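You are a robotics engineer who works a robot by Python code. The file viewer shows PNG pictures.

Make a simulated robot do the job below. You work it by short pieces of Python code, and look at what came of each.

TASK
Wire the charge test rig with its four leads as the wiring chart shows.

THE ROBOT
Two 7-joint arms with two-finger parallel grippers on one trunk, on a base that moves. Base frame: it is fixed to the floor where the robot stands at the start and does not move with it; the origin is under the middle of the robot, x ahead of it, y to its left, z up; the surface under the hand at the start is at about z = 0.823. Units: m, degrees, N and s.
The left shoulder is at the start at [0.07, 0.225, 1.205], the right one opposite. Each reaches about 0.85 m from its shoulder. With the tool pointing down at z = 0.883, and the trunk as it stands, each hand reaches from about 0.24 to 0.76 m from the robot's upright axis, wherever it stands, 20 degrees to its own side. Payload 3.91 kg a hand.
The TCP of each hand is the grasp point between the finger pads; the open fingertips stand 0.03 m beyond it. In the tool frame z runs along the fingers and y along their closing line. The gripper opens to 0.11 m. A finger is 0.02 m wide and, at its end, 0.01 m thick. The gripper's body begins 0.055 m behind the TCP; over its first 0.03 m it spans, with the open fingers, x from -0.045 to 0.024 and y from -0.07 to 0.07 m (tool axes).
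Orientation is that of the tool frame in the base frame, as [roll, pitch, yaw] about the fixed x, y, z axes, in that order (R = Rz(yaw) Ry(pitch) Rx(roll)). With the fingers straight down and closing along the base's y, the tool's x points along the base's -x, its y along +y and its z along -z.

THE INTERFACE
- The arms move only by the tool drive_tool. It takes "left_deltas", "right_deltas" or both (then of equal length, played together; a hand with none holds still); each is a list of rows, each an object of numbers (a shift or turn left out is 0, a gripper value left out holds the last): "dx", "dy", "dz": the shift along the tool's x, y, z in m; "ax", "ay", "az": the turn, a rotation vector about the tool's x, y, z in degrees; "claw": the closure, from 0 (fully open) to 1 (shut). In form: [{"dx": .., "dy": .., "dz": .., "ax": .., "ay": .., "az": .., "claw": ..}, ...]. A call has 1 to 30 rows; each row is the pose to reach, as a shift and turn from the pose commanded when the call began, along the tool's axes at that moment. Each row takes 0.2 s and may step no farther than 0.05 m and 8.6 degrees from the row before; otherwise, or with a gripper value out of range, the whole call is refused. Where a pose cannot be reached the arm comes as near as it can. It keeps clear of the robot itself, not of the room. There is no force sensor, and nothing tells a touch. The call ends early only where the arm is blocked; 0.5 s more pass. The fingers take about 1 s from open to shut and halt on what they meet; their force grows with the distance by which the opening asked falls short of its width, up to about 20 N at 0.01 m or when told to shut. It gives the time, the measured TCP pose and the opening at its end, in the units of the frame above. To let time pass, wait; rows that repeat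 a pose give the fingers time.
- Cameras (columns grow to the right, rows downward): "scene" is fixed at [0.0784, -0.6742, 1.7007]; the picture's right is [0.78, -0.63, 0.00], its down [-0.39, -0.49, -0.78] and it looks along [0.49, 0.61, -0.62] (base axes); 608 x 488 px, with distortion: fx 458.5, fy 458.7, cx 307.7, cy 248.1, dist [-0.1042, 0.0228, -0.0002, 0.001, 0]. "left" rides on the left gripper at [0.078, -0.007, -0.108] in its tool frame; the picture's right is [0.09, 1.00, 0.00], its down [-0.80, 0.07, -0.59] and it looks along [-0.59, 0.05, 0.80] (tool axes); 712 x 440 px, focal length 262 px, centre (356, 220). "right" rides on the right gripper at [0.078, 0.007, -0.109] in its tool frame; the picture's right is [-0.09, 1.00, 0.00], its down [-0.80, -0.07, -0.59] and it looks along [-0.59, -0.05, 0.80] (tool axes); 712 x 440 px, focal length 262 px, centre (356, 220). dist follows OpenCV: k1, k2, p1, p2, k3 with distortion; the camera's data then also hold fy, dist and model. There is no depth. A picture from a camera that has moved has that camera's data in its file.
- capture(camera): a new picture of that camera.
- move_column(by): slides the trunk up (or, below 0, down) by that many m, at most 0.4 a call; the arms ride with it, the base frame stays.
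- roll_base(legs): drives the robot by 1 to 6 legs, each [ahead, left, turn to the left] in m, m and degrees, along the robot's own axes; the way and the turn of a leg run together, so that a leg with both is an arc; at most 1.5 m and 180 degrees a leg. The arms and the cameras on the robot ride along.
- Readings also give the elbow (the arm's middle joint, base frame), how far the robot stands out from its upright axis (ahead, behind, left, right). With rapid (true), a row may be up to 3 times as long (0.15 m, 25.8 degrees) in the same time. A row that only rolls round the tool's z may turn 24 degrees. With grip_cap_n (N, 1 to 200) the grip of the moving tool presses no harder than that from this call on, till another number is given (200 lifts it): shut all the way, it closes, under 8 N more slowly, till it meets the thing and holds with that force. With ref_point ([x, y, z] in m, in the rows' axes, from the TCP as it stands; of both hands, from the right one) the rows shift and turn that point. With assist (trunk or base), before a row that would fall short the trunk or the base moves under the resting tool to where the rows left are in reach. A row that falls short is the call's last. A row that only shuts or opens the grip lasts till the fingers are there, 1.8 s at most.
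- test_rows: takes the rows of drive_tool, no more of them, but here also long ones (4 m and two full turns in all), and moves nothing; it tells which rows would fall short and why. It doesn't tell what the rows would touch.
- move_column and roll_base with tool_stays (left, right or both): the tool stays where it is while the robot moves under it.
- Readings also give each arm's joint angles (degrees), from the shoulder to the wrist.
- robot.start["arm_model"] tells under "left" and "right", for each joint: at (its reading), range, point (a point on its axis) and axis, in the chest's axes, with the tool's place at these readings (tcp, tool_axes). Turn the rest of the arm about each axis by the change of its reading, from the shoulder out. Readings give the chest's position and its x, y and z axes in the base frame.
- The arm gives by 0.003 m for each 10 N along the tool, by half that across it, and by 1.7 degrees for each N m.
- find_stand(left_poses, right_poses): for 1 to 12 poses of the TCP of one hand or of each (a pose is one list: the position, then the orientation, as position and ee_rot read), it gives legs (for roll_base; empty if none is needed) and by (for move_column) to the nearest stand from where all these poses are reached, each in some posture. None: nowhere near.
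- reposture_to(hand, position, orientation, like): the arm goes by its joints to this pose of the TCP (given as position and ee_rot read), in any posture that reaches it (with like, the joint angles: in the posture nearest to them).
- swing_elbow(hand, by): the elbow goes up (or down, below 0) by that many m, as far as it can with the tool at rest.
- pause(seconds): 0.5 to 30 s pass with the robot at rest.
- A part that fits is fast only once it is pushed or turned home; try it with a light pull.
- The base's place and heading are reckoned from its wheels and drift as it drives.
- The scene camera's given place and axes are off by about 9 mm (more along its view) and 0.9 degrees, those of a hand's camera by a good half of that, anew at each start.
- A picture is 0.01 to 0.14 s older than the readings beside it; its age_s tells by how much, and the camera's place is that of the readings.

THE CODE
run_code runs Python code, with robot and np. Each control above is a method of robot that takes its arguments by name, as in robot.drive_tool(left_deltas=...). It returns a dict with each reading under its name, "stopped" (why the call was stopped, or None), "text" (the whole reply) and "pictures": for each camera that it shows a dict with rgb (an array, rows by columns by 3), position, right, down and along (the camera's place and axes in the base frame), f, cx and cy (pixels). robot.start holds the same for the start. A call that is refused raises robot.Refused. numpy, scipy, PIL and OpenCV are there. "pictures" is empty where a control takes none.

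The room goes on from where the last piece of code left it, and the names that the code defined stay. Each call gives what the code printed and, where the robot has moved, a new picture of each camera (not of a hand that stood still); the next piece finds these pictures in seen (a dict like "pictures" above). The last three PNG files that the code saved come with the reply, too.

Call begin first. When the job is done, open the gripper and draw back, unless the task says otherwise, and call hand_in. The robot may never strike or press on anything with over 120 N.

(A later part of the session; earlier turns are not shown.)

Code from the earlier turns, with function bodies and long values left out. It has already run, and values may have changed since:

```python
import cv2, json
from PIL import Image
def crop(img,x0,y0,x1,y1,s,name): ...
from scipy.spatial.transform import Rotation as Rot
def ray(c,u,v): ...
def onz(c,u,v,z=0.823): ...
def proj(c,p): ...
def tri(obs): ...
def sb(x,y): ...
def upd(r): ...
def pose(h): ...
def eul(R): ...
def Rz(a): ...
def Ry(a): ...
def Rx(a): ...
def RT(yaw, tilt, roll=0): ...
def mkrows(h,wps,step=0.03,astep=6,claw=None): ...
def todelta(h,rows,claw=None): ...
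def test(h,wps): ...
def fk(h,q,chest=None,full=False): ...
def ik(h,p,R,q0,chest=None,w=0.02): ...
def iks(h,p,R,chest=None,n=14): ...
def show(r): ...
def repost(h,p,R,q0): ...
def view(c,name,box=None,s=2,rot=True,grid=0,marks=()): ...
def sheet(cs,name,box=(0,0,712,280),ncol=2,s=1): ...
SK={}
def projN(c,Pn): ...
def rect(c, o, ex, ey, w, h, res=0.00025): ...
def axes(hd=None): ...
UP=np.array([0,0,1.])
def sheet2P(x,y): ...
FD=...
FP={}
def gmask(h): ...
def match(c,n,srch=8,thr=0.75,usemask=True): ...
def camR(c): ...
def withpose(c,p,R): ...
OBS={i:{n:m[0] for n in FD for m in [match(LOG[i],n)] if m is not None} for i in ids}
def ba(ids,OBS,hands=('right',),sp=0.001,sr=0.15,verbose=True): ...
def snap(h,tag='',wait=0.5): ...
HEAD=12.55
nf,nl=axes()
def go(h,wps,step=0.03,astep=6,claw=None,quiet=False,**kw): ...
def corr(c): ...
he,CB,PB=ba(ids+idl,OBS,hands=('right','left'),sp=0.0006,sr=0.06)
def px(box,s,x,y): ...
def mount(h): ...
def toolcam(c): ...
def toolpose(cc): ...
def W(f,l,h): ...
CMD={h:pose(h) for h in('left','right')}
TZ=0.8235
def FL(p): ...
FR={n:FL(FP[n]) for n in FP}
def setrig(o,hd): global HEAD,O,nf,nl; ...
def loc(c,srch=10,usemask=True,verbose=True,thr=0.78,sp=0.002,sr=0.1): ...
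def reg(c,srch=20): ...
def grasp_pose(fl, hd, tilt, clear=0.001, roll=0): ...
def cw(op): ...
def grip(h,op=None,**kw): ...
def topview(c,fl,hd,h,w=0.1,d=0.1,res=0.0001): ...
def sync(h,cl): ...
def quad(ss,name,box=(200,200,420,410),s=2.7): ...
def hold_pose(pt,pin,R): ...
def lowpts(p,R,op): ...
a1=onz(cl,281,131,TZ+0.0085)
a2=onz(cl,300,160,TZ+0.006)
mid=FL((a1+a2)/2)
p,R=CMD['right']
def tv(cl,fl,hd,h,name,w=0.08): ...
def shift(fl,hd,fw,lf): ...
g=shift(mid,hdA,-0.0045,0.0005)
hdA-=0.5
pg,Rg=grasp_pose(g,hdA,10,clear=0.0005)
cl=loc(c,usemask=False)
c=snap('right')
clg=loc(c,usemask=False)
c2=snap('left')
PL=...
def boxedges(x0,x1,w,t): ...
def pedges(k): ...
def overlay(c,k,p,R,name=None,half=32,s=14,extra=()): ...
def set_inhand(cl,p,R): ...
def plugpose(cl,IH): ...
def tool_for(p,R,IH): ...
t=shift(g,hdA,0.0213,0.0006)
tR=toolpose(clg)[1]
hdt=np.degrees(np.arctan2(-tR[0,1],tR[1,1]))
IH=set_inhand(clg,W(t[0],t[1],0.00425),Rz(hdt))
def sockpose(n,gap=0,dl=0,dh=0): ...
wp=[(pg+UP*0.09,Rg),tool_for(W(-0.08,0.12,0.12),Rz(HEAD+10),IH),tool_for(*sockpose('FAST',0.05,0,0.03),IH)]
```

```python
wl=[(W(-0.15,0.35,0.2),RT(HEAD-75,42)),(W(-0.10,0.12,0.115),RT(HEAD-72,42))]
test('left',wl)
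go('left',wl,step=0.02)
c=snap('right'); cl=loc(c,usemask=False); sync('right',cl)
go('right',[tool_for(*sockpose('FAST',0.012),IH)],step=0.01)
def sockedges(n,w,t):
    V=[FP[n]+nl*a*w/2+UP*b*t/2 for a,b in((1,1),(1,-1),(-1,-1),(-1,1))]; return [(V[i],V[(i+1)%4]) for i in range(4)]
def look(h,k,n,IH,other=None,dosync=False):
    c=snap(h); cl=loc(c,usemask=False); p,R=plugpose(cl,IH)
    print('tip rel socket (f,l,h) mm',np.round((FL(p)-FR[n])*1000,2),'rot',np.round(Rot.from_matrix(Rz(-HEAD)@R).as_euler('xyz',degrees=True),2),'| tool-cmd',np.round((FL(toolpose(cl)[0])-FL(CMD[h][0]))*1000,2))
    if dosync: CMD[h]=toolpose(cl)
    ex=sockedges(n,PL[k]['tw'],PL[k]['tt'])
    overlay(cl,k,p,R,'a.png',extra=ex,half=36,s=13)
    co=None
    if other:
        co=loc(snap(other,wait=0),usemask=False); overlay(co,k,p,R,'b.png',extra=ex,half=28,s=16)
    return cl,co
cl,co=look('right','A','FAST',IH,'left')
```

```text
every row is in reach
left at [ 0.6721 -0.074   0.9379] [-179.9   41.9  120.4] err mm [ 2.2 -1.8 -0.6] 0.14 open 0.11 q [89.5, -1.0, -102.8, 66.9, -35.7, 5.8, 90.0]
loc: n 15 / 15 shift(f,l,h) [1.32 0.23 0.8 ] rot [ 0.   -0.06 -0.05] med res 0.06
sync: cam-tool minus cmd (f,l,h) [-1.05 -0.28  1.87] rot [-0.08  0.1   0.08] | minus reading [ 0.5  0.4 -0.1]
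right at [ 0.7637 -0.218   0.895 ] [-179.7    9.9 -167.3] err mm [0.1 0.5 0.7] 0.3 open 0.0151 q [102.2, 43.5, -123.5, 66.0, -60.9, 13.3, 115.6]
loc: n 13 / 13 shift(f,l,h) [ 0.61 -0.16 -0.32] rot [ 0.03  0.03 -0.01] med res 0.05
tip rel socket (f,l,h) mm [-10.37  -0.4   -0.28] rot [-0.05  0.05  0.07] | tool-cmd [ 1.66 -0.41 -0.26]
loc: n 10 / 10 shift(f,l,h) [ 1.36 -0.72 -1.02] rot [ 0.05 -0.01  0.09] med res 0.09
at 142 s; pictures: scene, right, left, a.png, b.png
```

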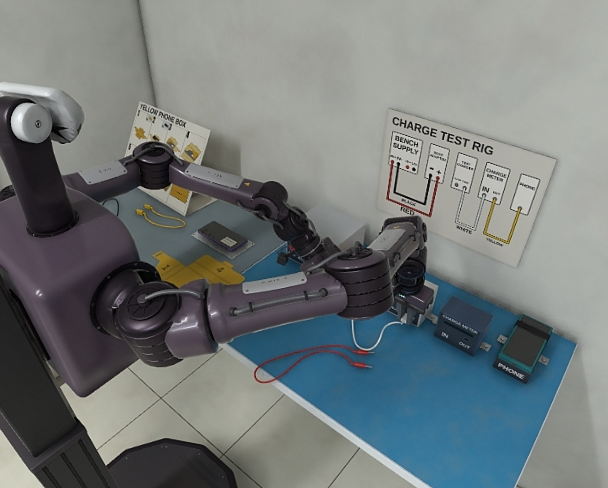

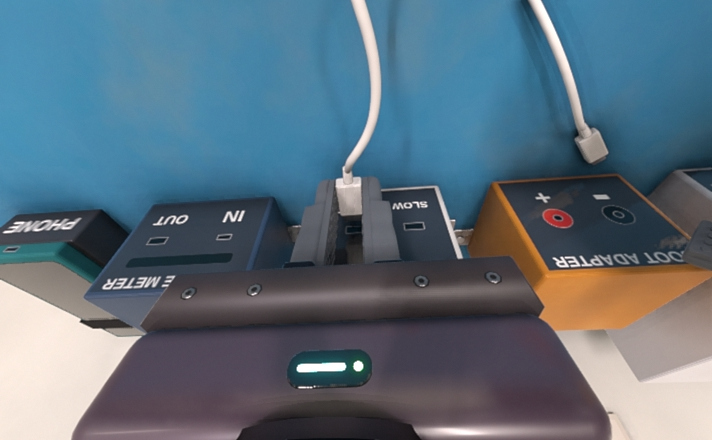

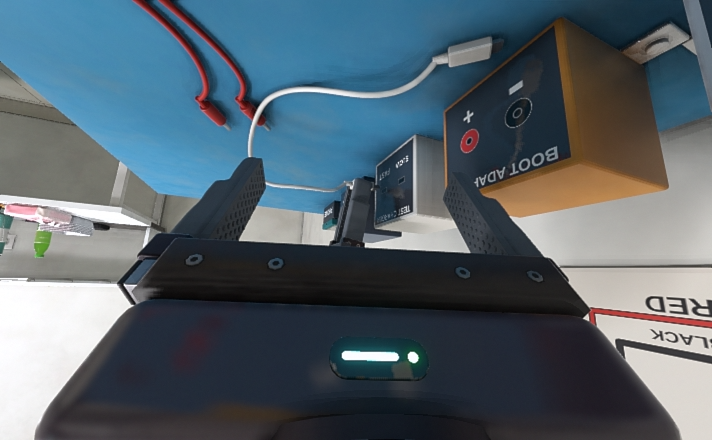

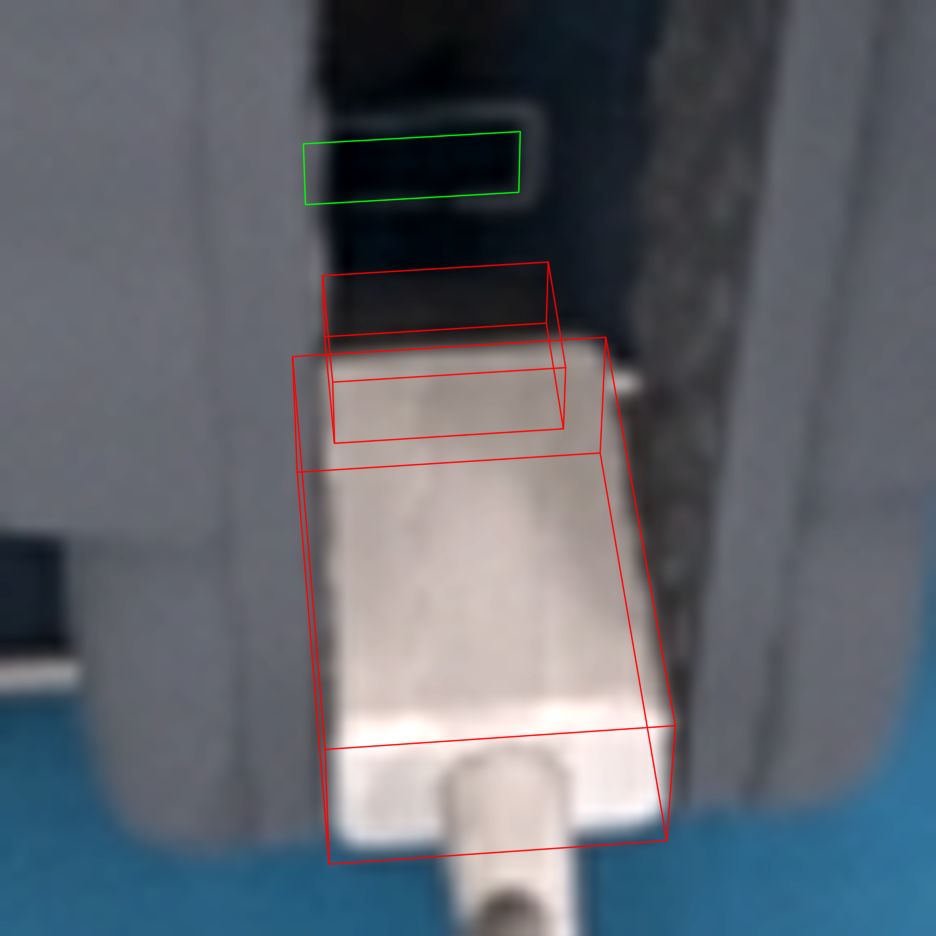

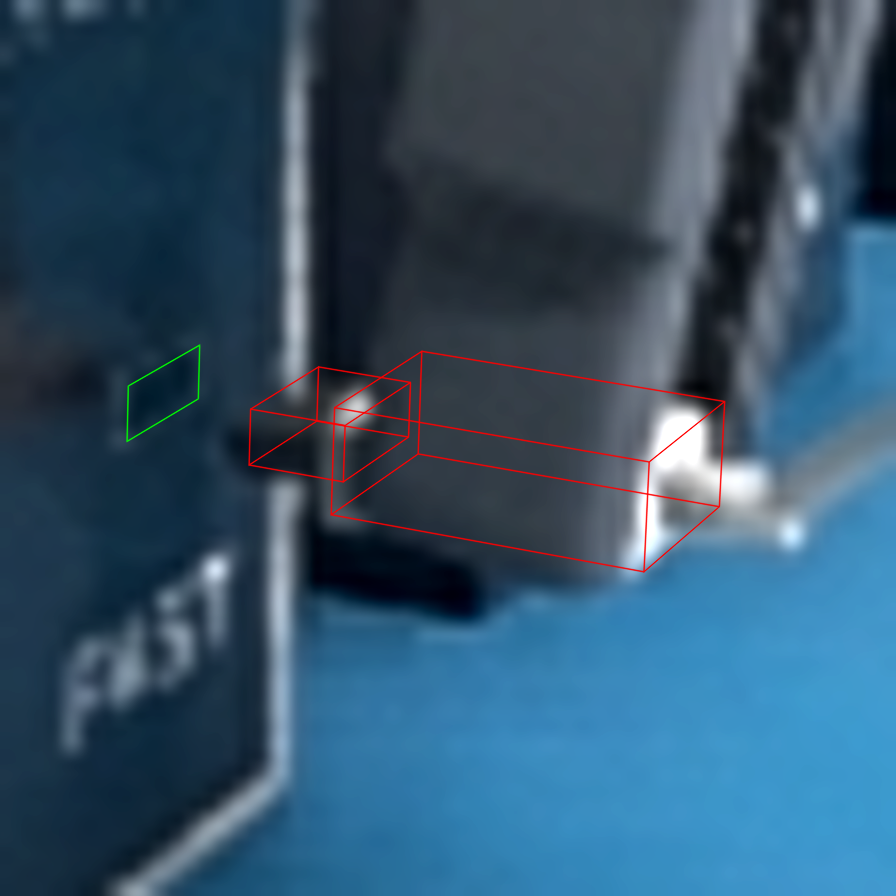

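```python
# socket centres by point symmetry, in the calibration views
SC={}
for n in SK:
    v,x,y,w,h=FD[n]; offs=[]
    for i in CB:
        if n not in OBS[i]: continue
        cam=CB[i]; dist=np.linalg.norm(PB[n]-cam['position'])
        if dist>0.33: continue
        a,b=axes(12.55); im=rect(cam,PB[n],-b,-UP,2*(w+1)/1000,2*(h+1)/1000,0.0001)[0].astype(np.float32)
        t=np.ascontiguousarray(im[::-1,::-1][20:-20,20:-20]); s=cv2.matchTemplate(im,t,cv2.TM_CCOEFF_NORMED); j,k=np.unravel_index(s.argmax(),s.shape)
        offs.append(((k-20)*0.05,(j-20)*0.05))
    offs=np.array(offs); m=np.median(offs,0); SC[n]=FR[n]+np.array([0,-m[0],-m[1]])/1000
    print(n,len(offs),m,offs.std(0),np.round(SC[n]*1000,2))
def sockpose(n,gap=0,dl=0,dh=0): return W(*SC[n])-nf*gap+nl*dl+UP*dh,Rz(HEAD)
def sockedges(n,w,t):
    V=[W(*SC[n])+nl*a*w/2+UP*b*t/2 for a,b in((1,1),(1,-1),(-1,-1),(-1,1))]; return [(V[i],V[(i+1)%4]) for i in range(4)]
def look(h,k,n,IH,other=None,dosync=False,pic=True):
    c=snap(h); cl=loc(c,usemask=False,verbose=pic); p,R=plugpose(cl,IH); cl['rel']=(FL(p)-SC[n])*1000
    print('tip rel socket (f,l,h) mm',np.round(cl['rel'],2),'rot',np.round(Rot.from_matrix(Rz(-HEAD)@R).as_euler('xyz',degrees=True),2),'| tool-cmd',np.round((FL(toolpose(cl)[0])-FL(CMD[h][0]))*1000,2),'n',cl['nob'])
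    if dosync: CMD[h]=toolpose(cl)
    ex=sockedges(n,PL[k]['tw'],PL[k]['tt'])
    if pic: overlay(cl,k,p,R,'a.png',extra=ex,half=36,s=13)
    co=None
    if other:
        co=loc(snap(other,wait=0),usemask=False); overlay(co,k,p,R,'b.png',extra=ex,half=24,s=20)
    return cl,co
go('right',[tool_for(*sockpose('FAST',0.05,0.04,0.0),IH)],step=0.01)
go('left',[(W(-0.075,0.12,0.10),RT(HEAD-86,45))],step=0.01)
cl,co=look('right','A','FAST',IH,'left')
```

```text
4V+ 3 [-0.1 -0.3] [0.0236 0.0471] [ -0.26 355.31  43.52]
4V- 5 [ 0.05 -0.3 ] [0.02   0.0245] [ -0.27 319.35  43.59]
12V+ 5 [ 0.  -0.1] [0.04 0.04] [ -0.19 267.36  43.49]
12V- 6 [-0.075 -0.1  ] [0.025  0.0236] [ -0.08 231.46  43.46]
ad- 2 [ 0.1   -0.325] [0.    0.025] [  0.04 138.65  43.33]
ad+ 6 [ 0.25  -0.325] [0.0289 0.0373] [ 0.03 98.68 43.4 ]
SLOW 4 [ 0.15  -0.075] [0.0791 0.0415] [ 0.   -0.15 43.33]
FAST 5 [-0.2 -0.5] [0.0837 0.02  ] [ -0.04 -41.99  43.35]
IN 2 [-0.375 -0.225] [0.025 0.025] [  -0.01 -139.55   43.36]
OUT 1 [-0.1  -0.25] [0. 0.] [  -0.04 -191.3    43.38]
numpy/_core/fromnumeric.py:3860: RuntimeWarning: Mean of empty slice.
  return _methods._mean(a, axis=axis, dtype=dtype,
numpy/_core/_methods.py:144: RuntimeWarning: invalid value encountered in scalar divide
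  ret = ret.dtype.type(ret / rcount)
Traceback (most recent call last):
  File "code35", line 13, in <module>
    offs=np.array(offs); m=np.median(offs,0); SC[n]=FR[n]+np.array([0,-m[0],-m[1]])/1000
                                                                       ~^^^
IndexError: invalid index to scalar variable.
at 142 s; pictures: none, as the robot has not moved
```

```python
SC['PH']=FR['PH'].copy(); SC['PH'][2]=0.0434
def sockpose(n,gap=0,dl=0,dh=0): return W(*SC[n])-nf*gap+nl*dl+UP*dh,Rz(HEAD)
def sockedges(n,w,t):
    V=[W(*SC[n])+nl*a*w/2+UP*b*t/2 for a,b in((1,1),(1,-1),(-1,-1),(-1,1))]; return [(V[i],V[(i+1)%4]) for i in range(4)]
def look(h,k,n,IH,other=None,dosync=False,pic=True):
    c=snap(h); cl=loc(c,usemask=False,verbose=pic); p,R=plugpose(cl,IH); cl['rel']=(FL(p)-SC[n])*1000
    print('tip rel socket (f,l,h) mm',np.round(cl['rel'],2),'rot',np.round(Rot.from_matrix(Rz(-HEAD)@R).as_euler('xyz',degrees=True),2),'| tool-cmd',np.round((FL(toolpose(cl)[0])-FL(CMD[h][0]))*1000,2),'n',cl['nob'])
    if dosync: CMD[h]=toolpose(cl)
    ex=sockedges(n,PL[k]['tw'],PL[k]['tt'])
    if pic: overlay(cl,k,p,R,'a.png',extra=ex,half=36,s=13)
    co=None
    if other:
        co=loc(snap(other,wait=0),usemask=False); overlay(co,k,p,R,'b.png',extra=ex,half=24,s=20)
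    return cl,co
go('right',[tool_for(*sockpose('FAST',0.05,0.035,0.0),IH)],step=0.01)
go('left',[(W(-0.075,0.12,0.10),RT(HEAD-86,45))],step=0.01)
cl,co=look('right','A','FAST',IH,'left')
```

```text
right at [ 0.7194 -0.1917  0.8936] [-179.7   10.  -167.4] err mm [ 0.5  0.6 -1.2] 0.17 open 0.0151 q [103.8, 48.7, -121.6, 80.5, -62.0, 6.4, 123.0]
left at [ 0.6964 -0.0692  0.9235] [180.   45.  106.2] err mm [ 2.1 -2.4  0. ] 0.19 open 0.11 q [86.9, -6.0, -106.9, 50.2, -31.2, 25.7, 74.8]
loc: n 12 / 12 shift(f,l,h) [1.23 0.06 0.7 ] rot [-0.03  0.03 -0.05] med res 0.04
tip rel socket (f,l,h) mm [-48.05  34.47  -0.66] rot [-0.07  0.1   0.06] | tool-cmd [ 2.   -0.53 -0.61] n 12
loc: n 7 / 7 shift(f,l,h) [-0.47 -0.91  0.24] rot [ 0.04 -0.09  0.2 ] med res 0.08
at 145 s; pictures: scene, right, left, a.png, b.png
```

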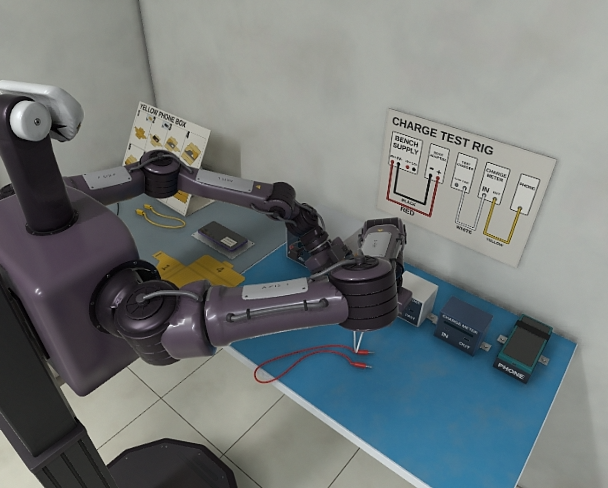

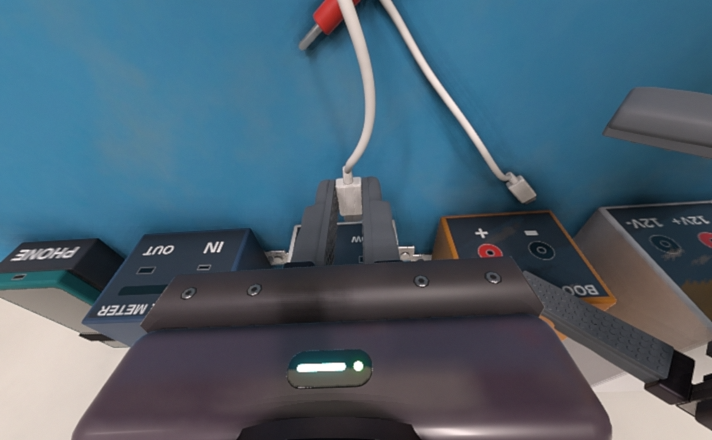

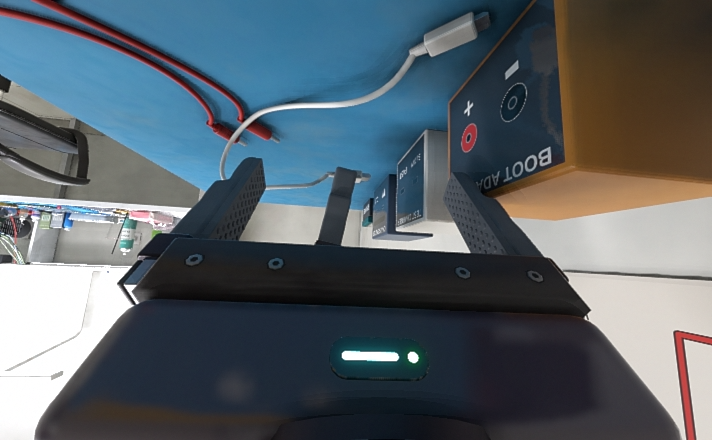

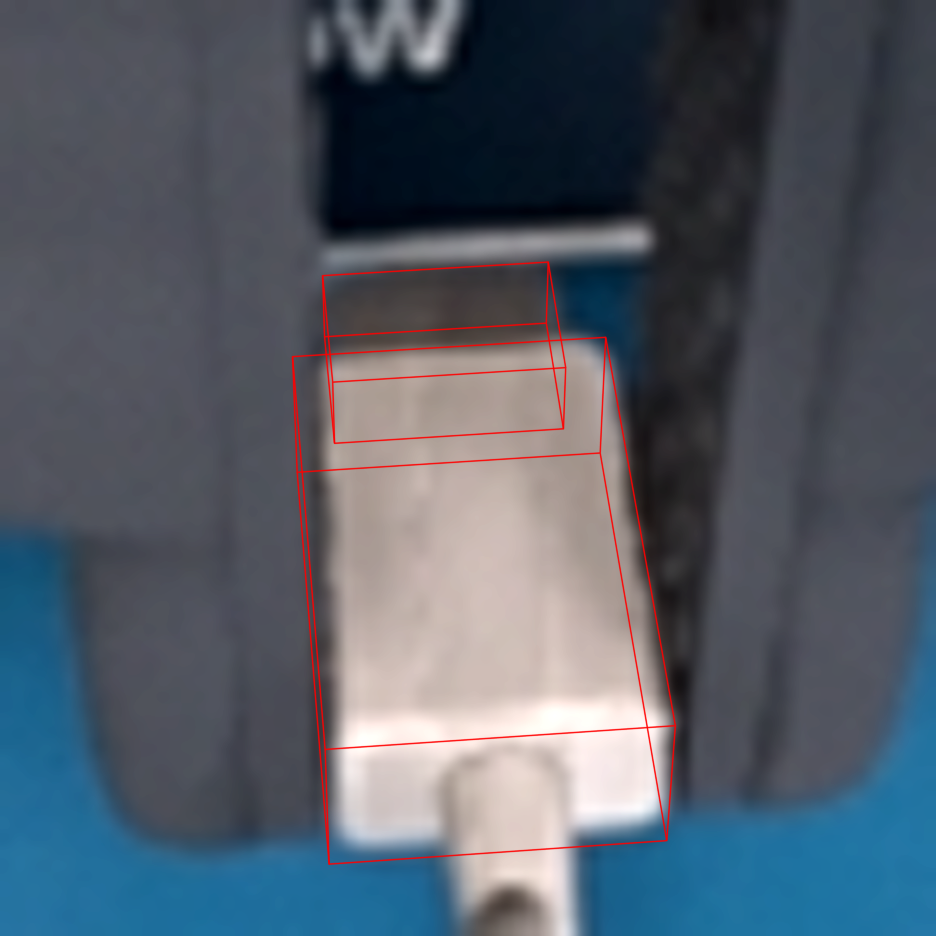

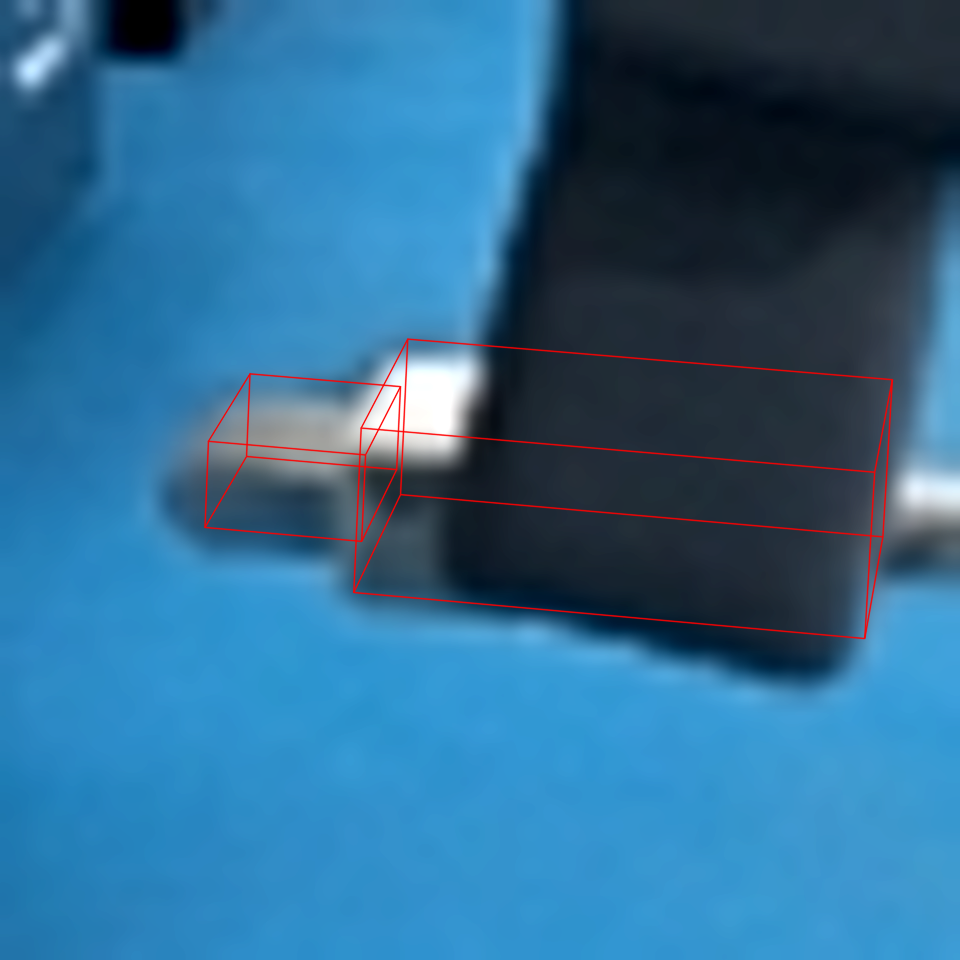

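```python
def adj(IH,fw=0,lf=0,up=0,roll=0,pitch=0,yaw=0):
    return IH[0]+IH[1]@np.array([fw,lf,up])/1000, IH[1]@Rot.from_euler('xyz',[roll,pitch,yaw],degrees=True).as_matrix()
PL['A']['tl']=0.0095; PL['A']['bl']=0.025
IH2=adj(IH,2.3,0,-1.35,0,2.0)
def fingeredges(cl,op):
    tp,tR=toolpose(cl); E=[]
    for s in(-1,1):
        V=[tp+tR@np.array(q) for q in([-.01,s*(op/2+.01),0.0],[-.01,s*(op/2+.01),.03],[.01,s*(op/2+.01),.03],[.01,s*(op/2+.01),0.0])]
        E+=[(V[i],V[i+1]) for i in range(3)]
    return E
p,R=plugpose(cl,IH2)
Image.fromarray(np.hstack([overlay(cl,'A',p,R,half=36,s=10),overlay(co,'A',p-R[:,0]*0.0,R,half=30,s=12,extra=fingeredges(cl,0.015))])).save('a.png')
```

```text
at 145 s; pictures: a.png
```

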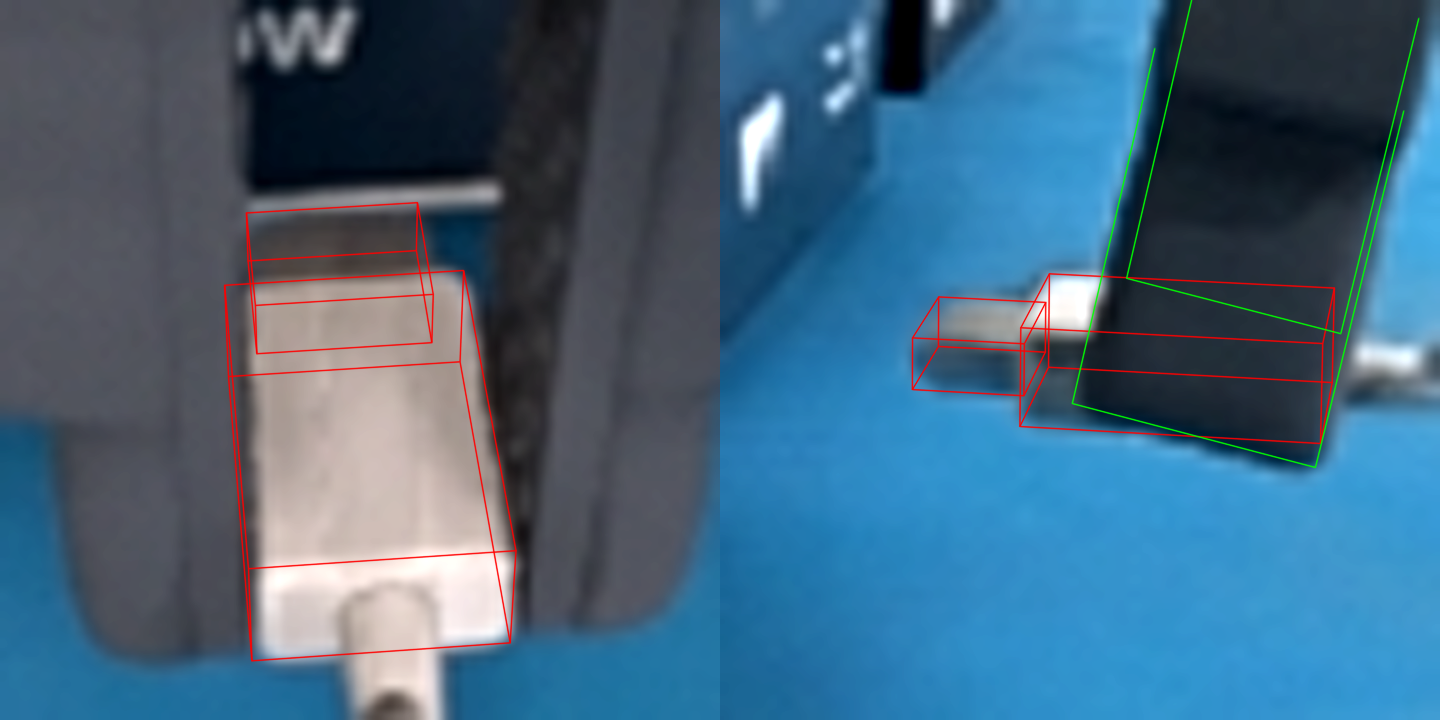

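```python
IH=IH2
def servo(h,k,n,IH,gap,dl=0,dh=0,tol=0.2,it=5):
    for i in range(it):
        cl,_=look(h,k,n,IH,dosync=True,pic=False)
        e=cl['rel']-np.array([-gap,dl,dh])*1000
        if abs(e[1])<tol and abs(e[2])<tol and abs(e[0])<0.8: break
        go(h,[tool_for(*sockpose(n,gap,dl,dh),IH)],step=0.005,quiet=True)
    return cl
CMD['right']=toolpose(cl)
go('right',[tool_for(*sockpose('FAST',0.03),IH),tool_for(*sockpose('FAST',0.008),IH)],step=0.008)
cl=servo('right','A','FAST',IH,0.002)
cl,co=look('right','A','FAST',IH,'left')
```

```text
right at [ 0.7634 -0.2172  0.8955] [-179.6   12.3 -167.4] err mm [-0.8  1.   0.4] 0.31 open 0.0151 q [101.5, 46.4, -121.4, 69.5, -59.5, 9.5, 116.1]
tip rel socket (f,l,h) mm [-9.04  0.35 -0.57] rot [-0.08 -0.23  0.1 ] | tool-cmd [-1.15  0.33 -0.69] n 11
tip rel socket (f,l,h) mm [-1.73  0.1   0.75] rot [-0.08 -0.26  0.1 ] | tool-cmd [0.14 0.09 0.61] n 11
tip rel socket (f,l,h) mm [-2.88  0.56  0.29] rot [ 0.38  0.1  -0.39] | tool-cmd [-0.84  0.58  0.33] n 11
tip rel socket (f,l,h) mm [-1.45 -0.11 -0.12] rot [-0.27  0.28  0.12] | tool-cmd [ 0.68 -0.05  0.04] n 11
loc: n 11 / 11 shift(f,l,h) [ 1.78 -0.82  0.86] rot [ 0.04 -0.04 -0.04] med res 0.05
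tip rel socket (f,l,h) mm [-1.4  -0.15 -0.08] rot [-0.26  0.27  0.11] | tool-cmd [ 0.05 -0.04  0.03] n 11
loc: n 7 / 7 shift(f,l,h) [-0.34 -0.92  0.26] rot [ 0.07 -0.1   0.18] med res 0.06
at 152 s; pictures: scene, right, a.png, b.png
```

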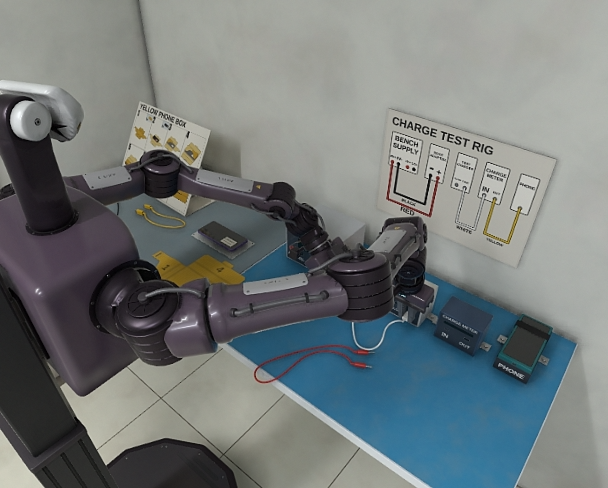

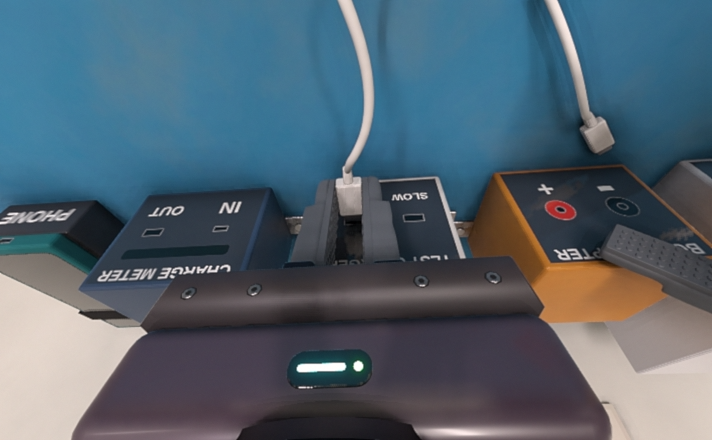

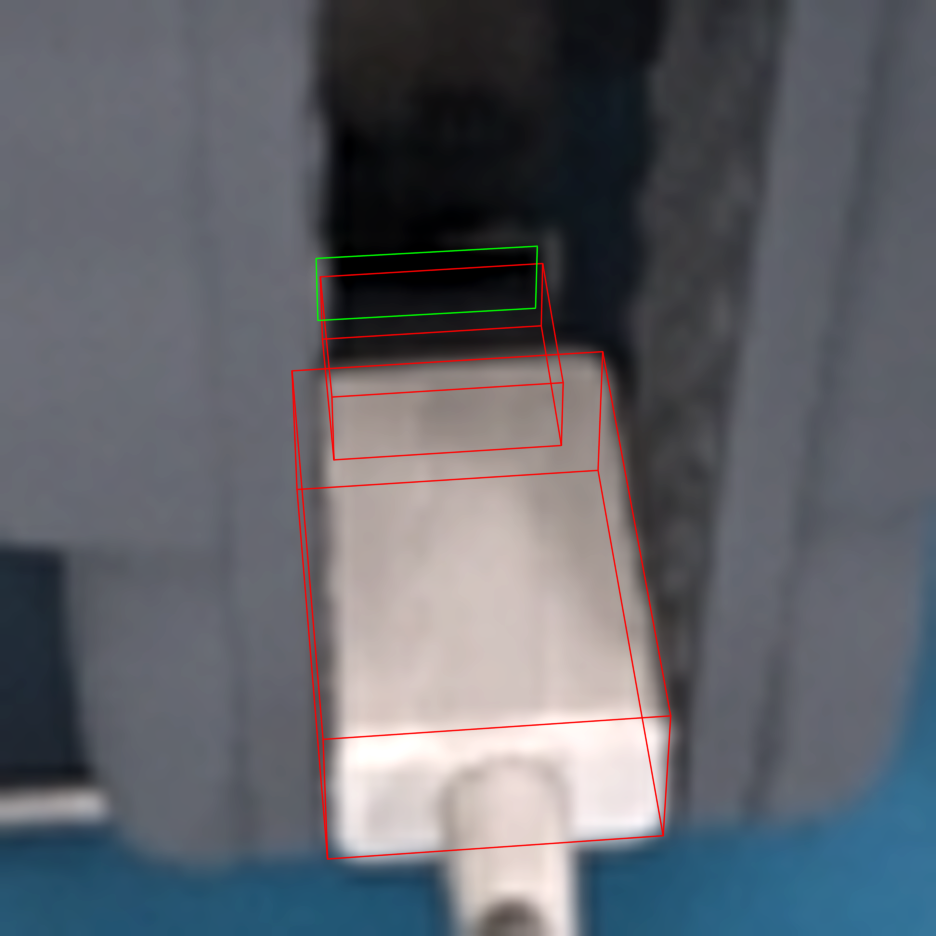

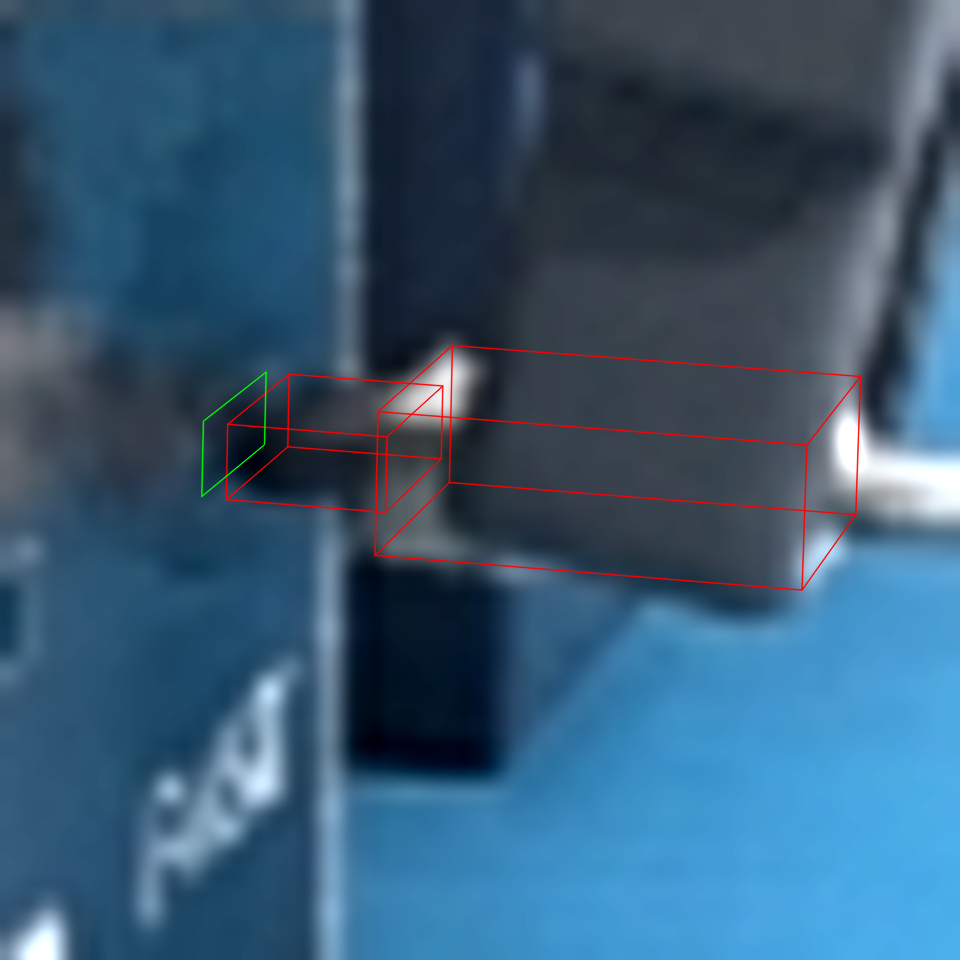

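```python
def push(h,k,n,IH,depth,dl=0,dh=0,step=0.0015,other=None,pic=False):
    go(h,[tool_for(*sockpose(n,-depth,dl,dh),IH)],step=step,quiet=True)
    print('cmd depth',depth*1000,end=': '); return look(h,k,n,IH,other,pic=pic)
cl,co=push('right','A','FAST',IH,0.003,dl=0.0001,other='left',pic=True)
```

```text
cmd depth 3.0: loc: n 12 / 12 shift(f,l,h) [ 0.9   0.44 -0.01] rot [-0.05  0.05 -0.1 ] med res 0.06
tip rel socket (f,l,h) mm [ 1.54  0.11 -0.24] rot [0.1  0.02 0.08] | tool-cmd [-1.45 -0.08 -0.23] n 12
loc: n 8 / 8 shift(f,l,h) [-0.34 -0.75  0.22] rot [ 0.03 -0.09  0.15] med res 0.1
at 153 s; pictures: scene, a.png, b.png
```

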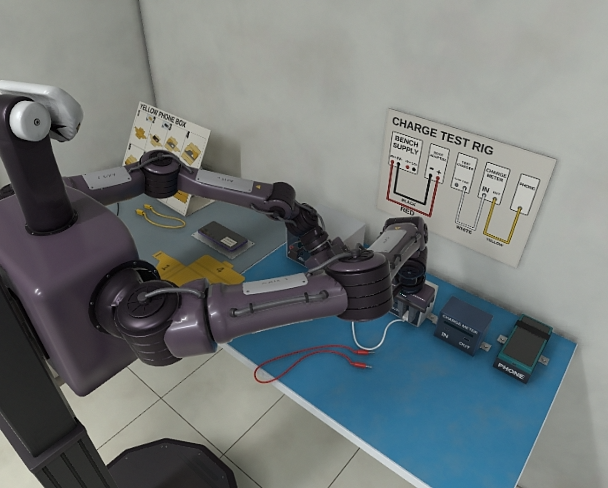

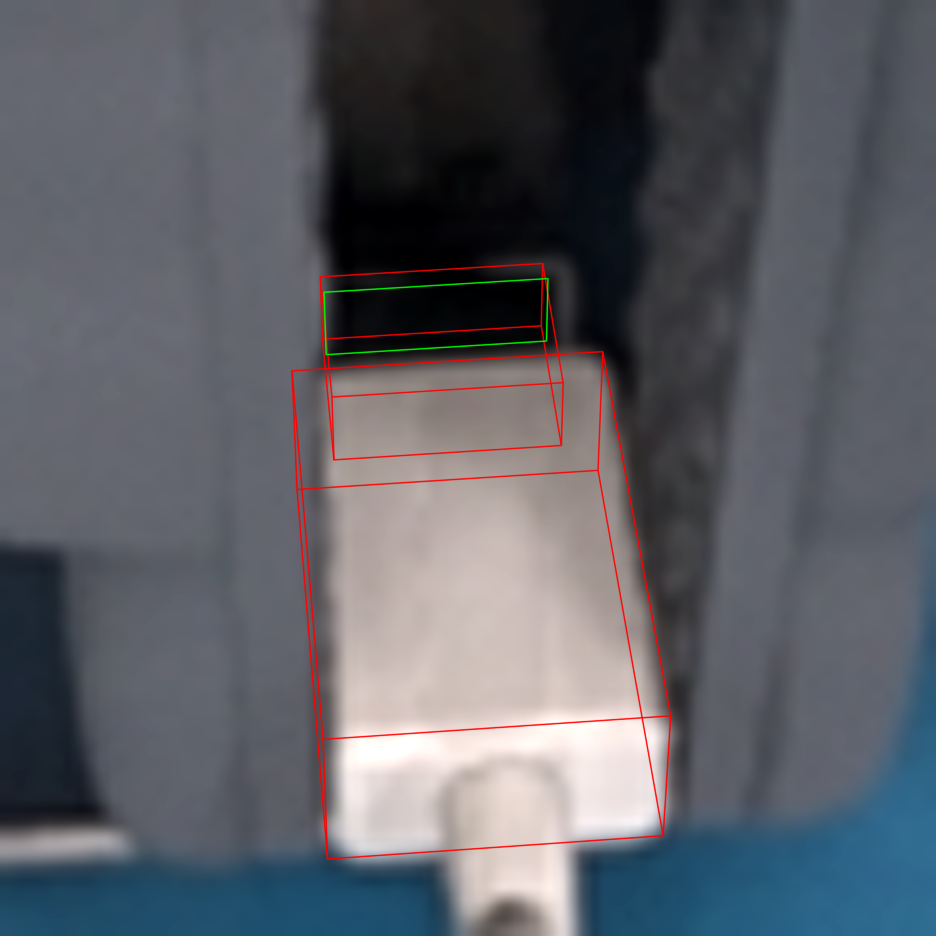

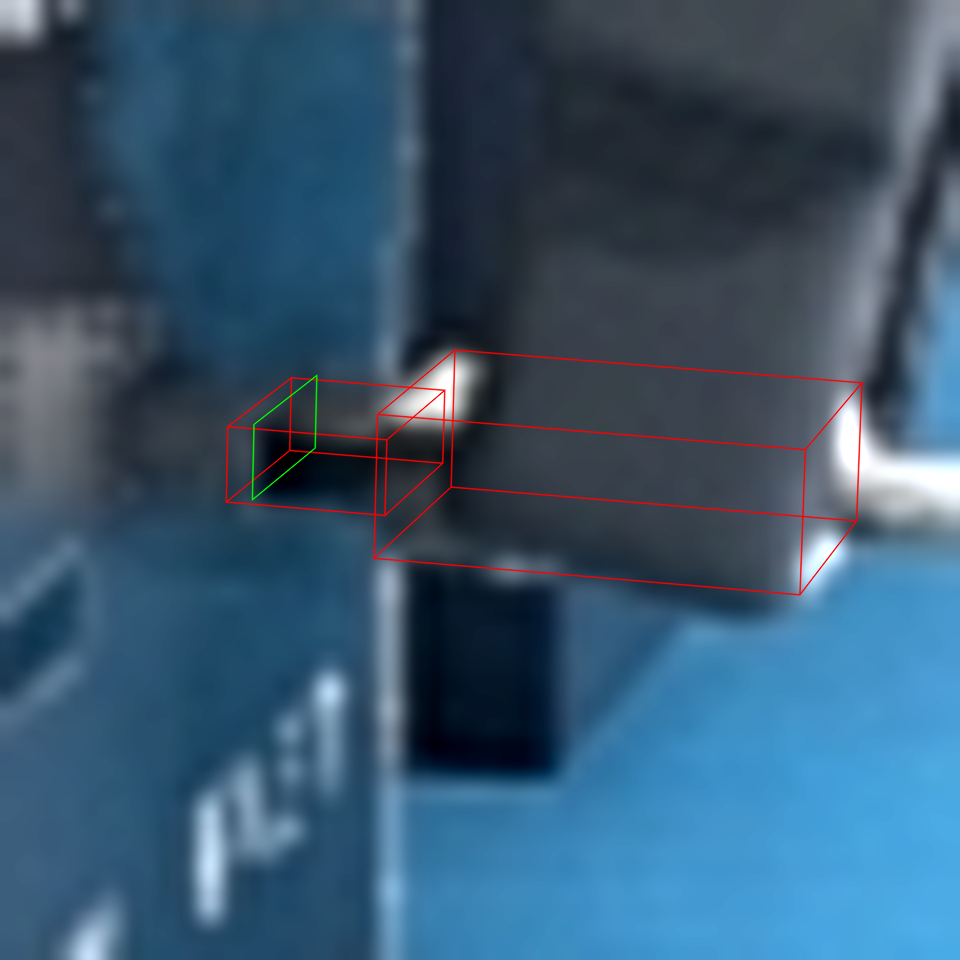

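```python
for d in(0.005,0.007,0.009,0.011):
    cl,co=push('right','A','FAST',IH,d,dl=0.0001)
    if d*1000-cl['rel'][0]>3.5: break
cl,co=look('right','A','FAST',IH,'left')
```

```text
cmd depth 5.0: tip rel socket (f,l,h) mm [ 2.44 -0.02 -0.22] rot [0.16 0.19 0.19] | tool-cmd [-2.47 -0.3  -0.12] n 12
cmd depth 7.0: tip rel socket (f,l,h) mm [ 3.42  0.02 -0.21] rot [0.13 0.33 0.12] | tool-cmd [-3.41 -0.22 -0.04] n 12
loc: n 12 / 12 shift(f,l,h) [ 0.21 -1.06  0.03] rot [-0.03  0.02  0.06] med res 0.06
tip rel socket (f,l,h) mm [ 3.45  0.02 -0.22] rot [0.12 0.34 0.12] | tool-cmd [-3.38 -0.21 -0.03] n 12
loc: n 7 / 7 shift(f,l,h) [-2.08 -0.39 -0.97] rot [ 0.06 -0.17  0.02] med res 0.09
at 156 s; pictures: scene, a.png, b.png
```

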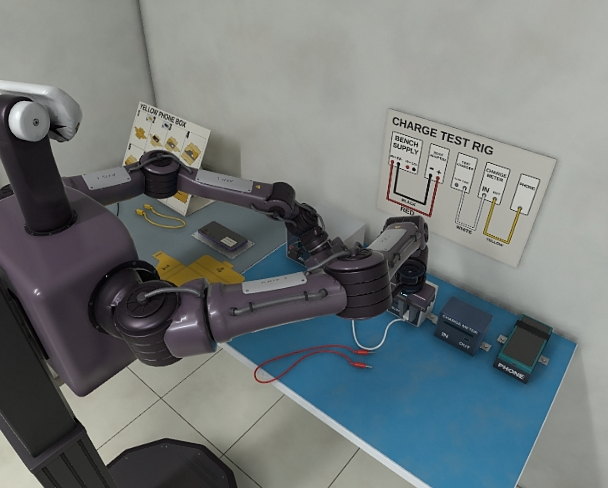

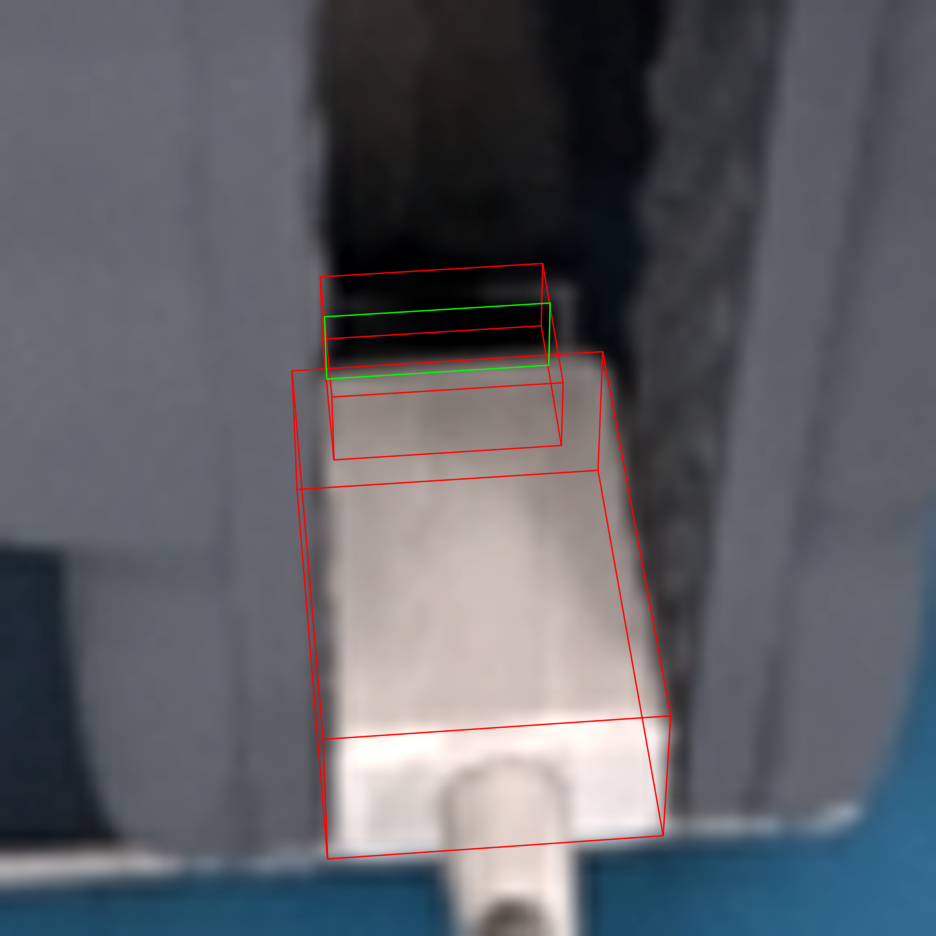

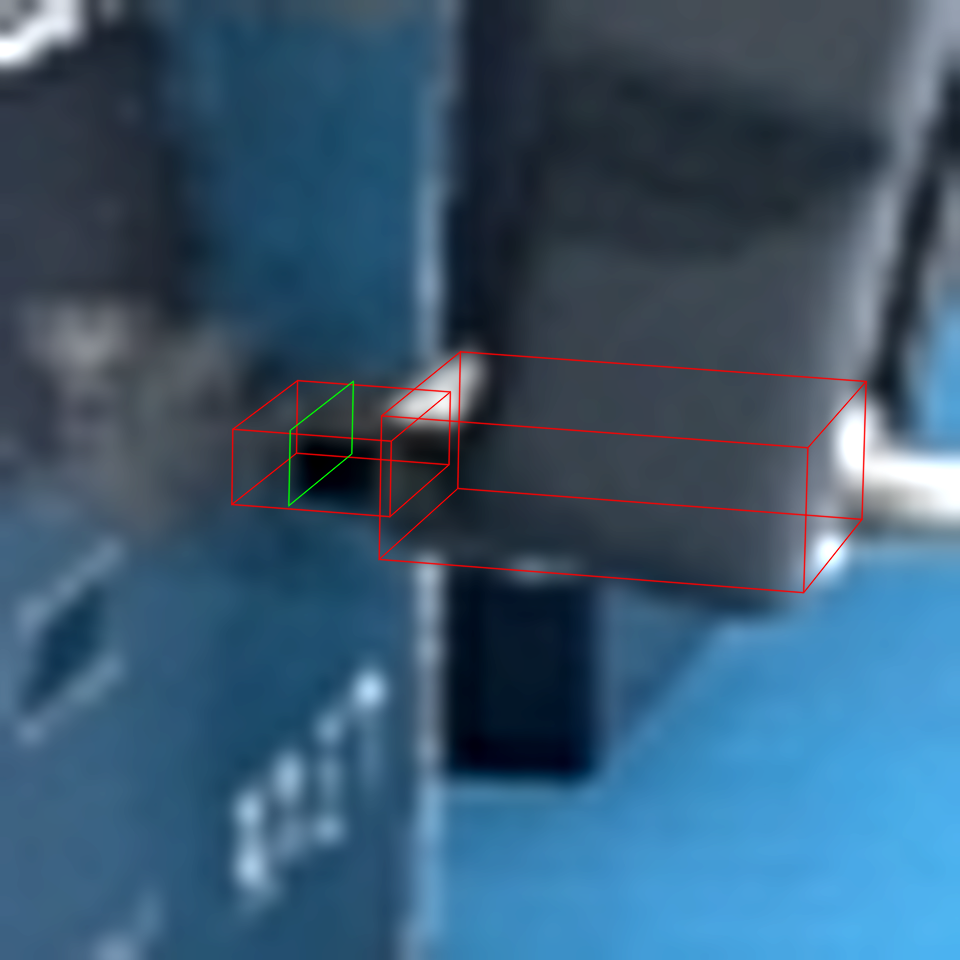

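```python
for d in(0.009,0.011,0.013):
    cl,co=push('right','A','FAST',IH,d,dl=0.0001,dh=-0.0002)
    if d*1000-cl['rel'][0]>5.5: break
cl,co=look('right','A','FAST',IH,'left')
```

```text
cmd depth 9.0: tip rel socket (f,l,h) mm [ 4.34  0.06 -0.23] rot [0.1  0.51 0.11] | tool-cmd [-4.4  -0.15  0.24] n 12
cmd depth 11.0: tip rel socket (f,l,h) mm [ 7.29  0.08 -0.19] rot [0.13 0.47 0.1 ] | tool-cmd [-3.47 -0.14  0.27] n 12
cmd depth 13.0: tip rel socket (f,l,h) mm [ 8.04  0.08 -0.17] rot [0.15 0.5  0.08] | tool-cmd [-4.71 -0.14  0.3 ] n 13
loc: n 13 / 13 shift(f,l,h) [0.73 0.41 0.01] rot [-0.02 -0.04 -0.04] med res 0.04
tip rel socket (f,l,h) mm [ 8.06  0.08 -0.17] rot [0.15 0.49 0.08] | tool-cmd [-4.7  -0.14  0.3 ] n 13
loc: n 7 / 7 shift(f,l,h) [-2.14 -0.46 -0.93] rot [ 0.08 -0.17  0.03] med res 0.1
at 160 s; pictures: scene, right, a.png, b.png
```

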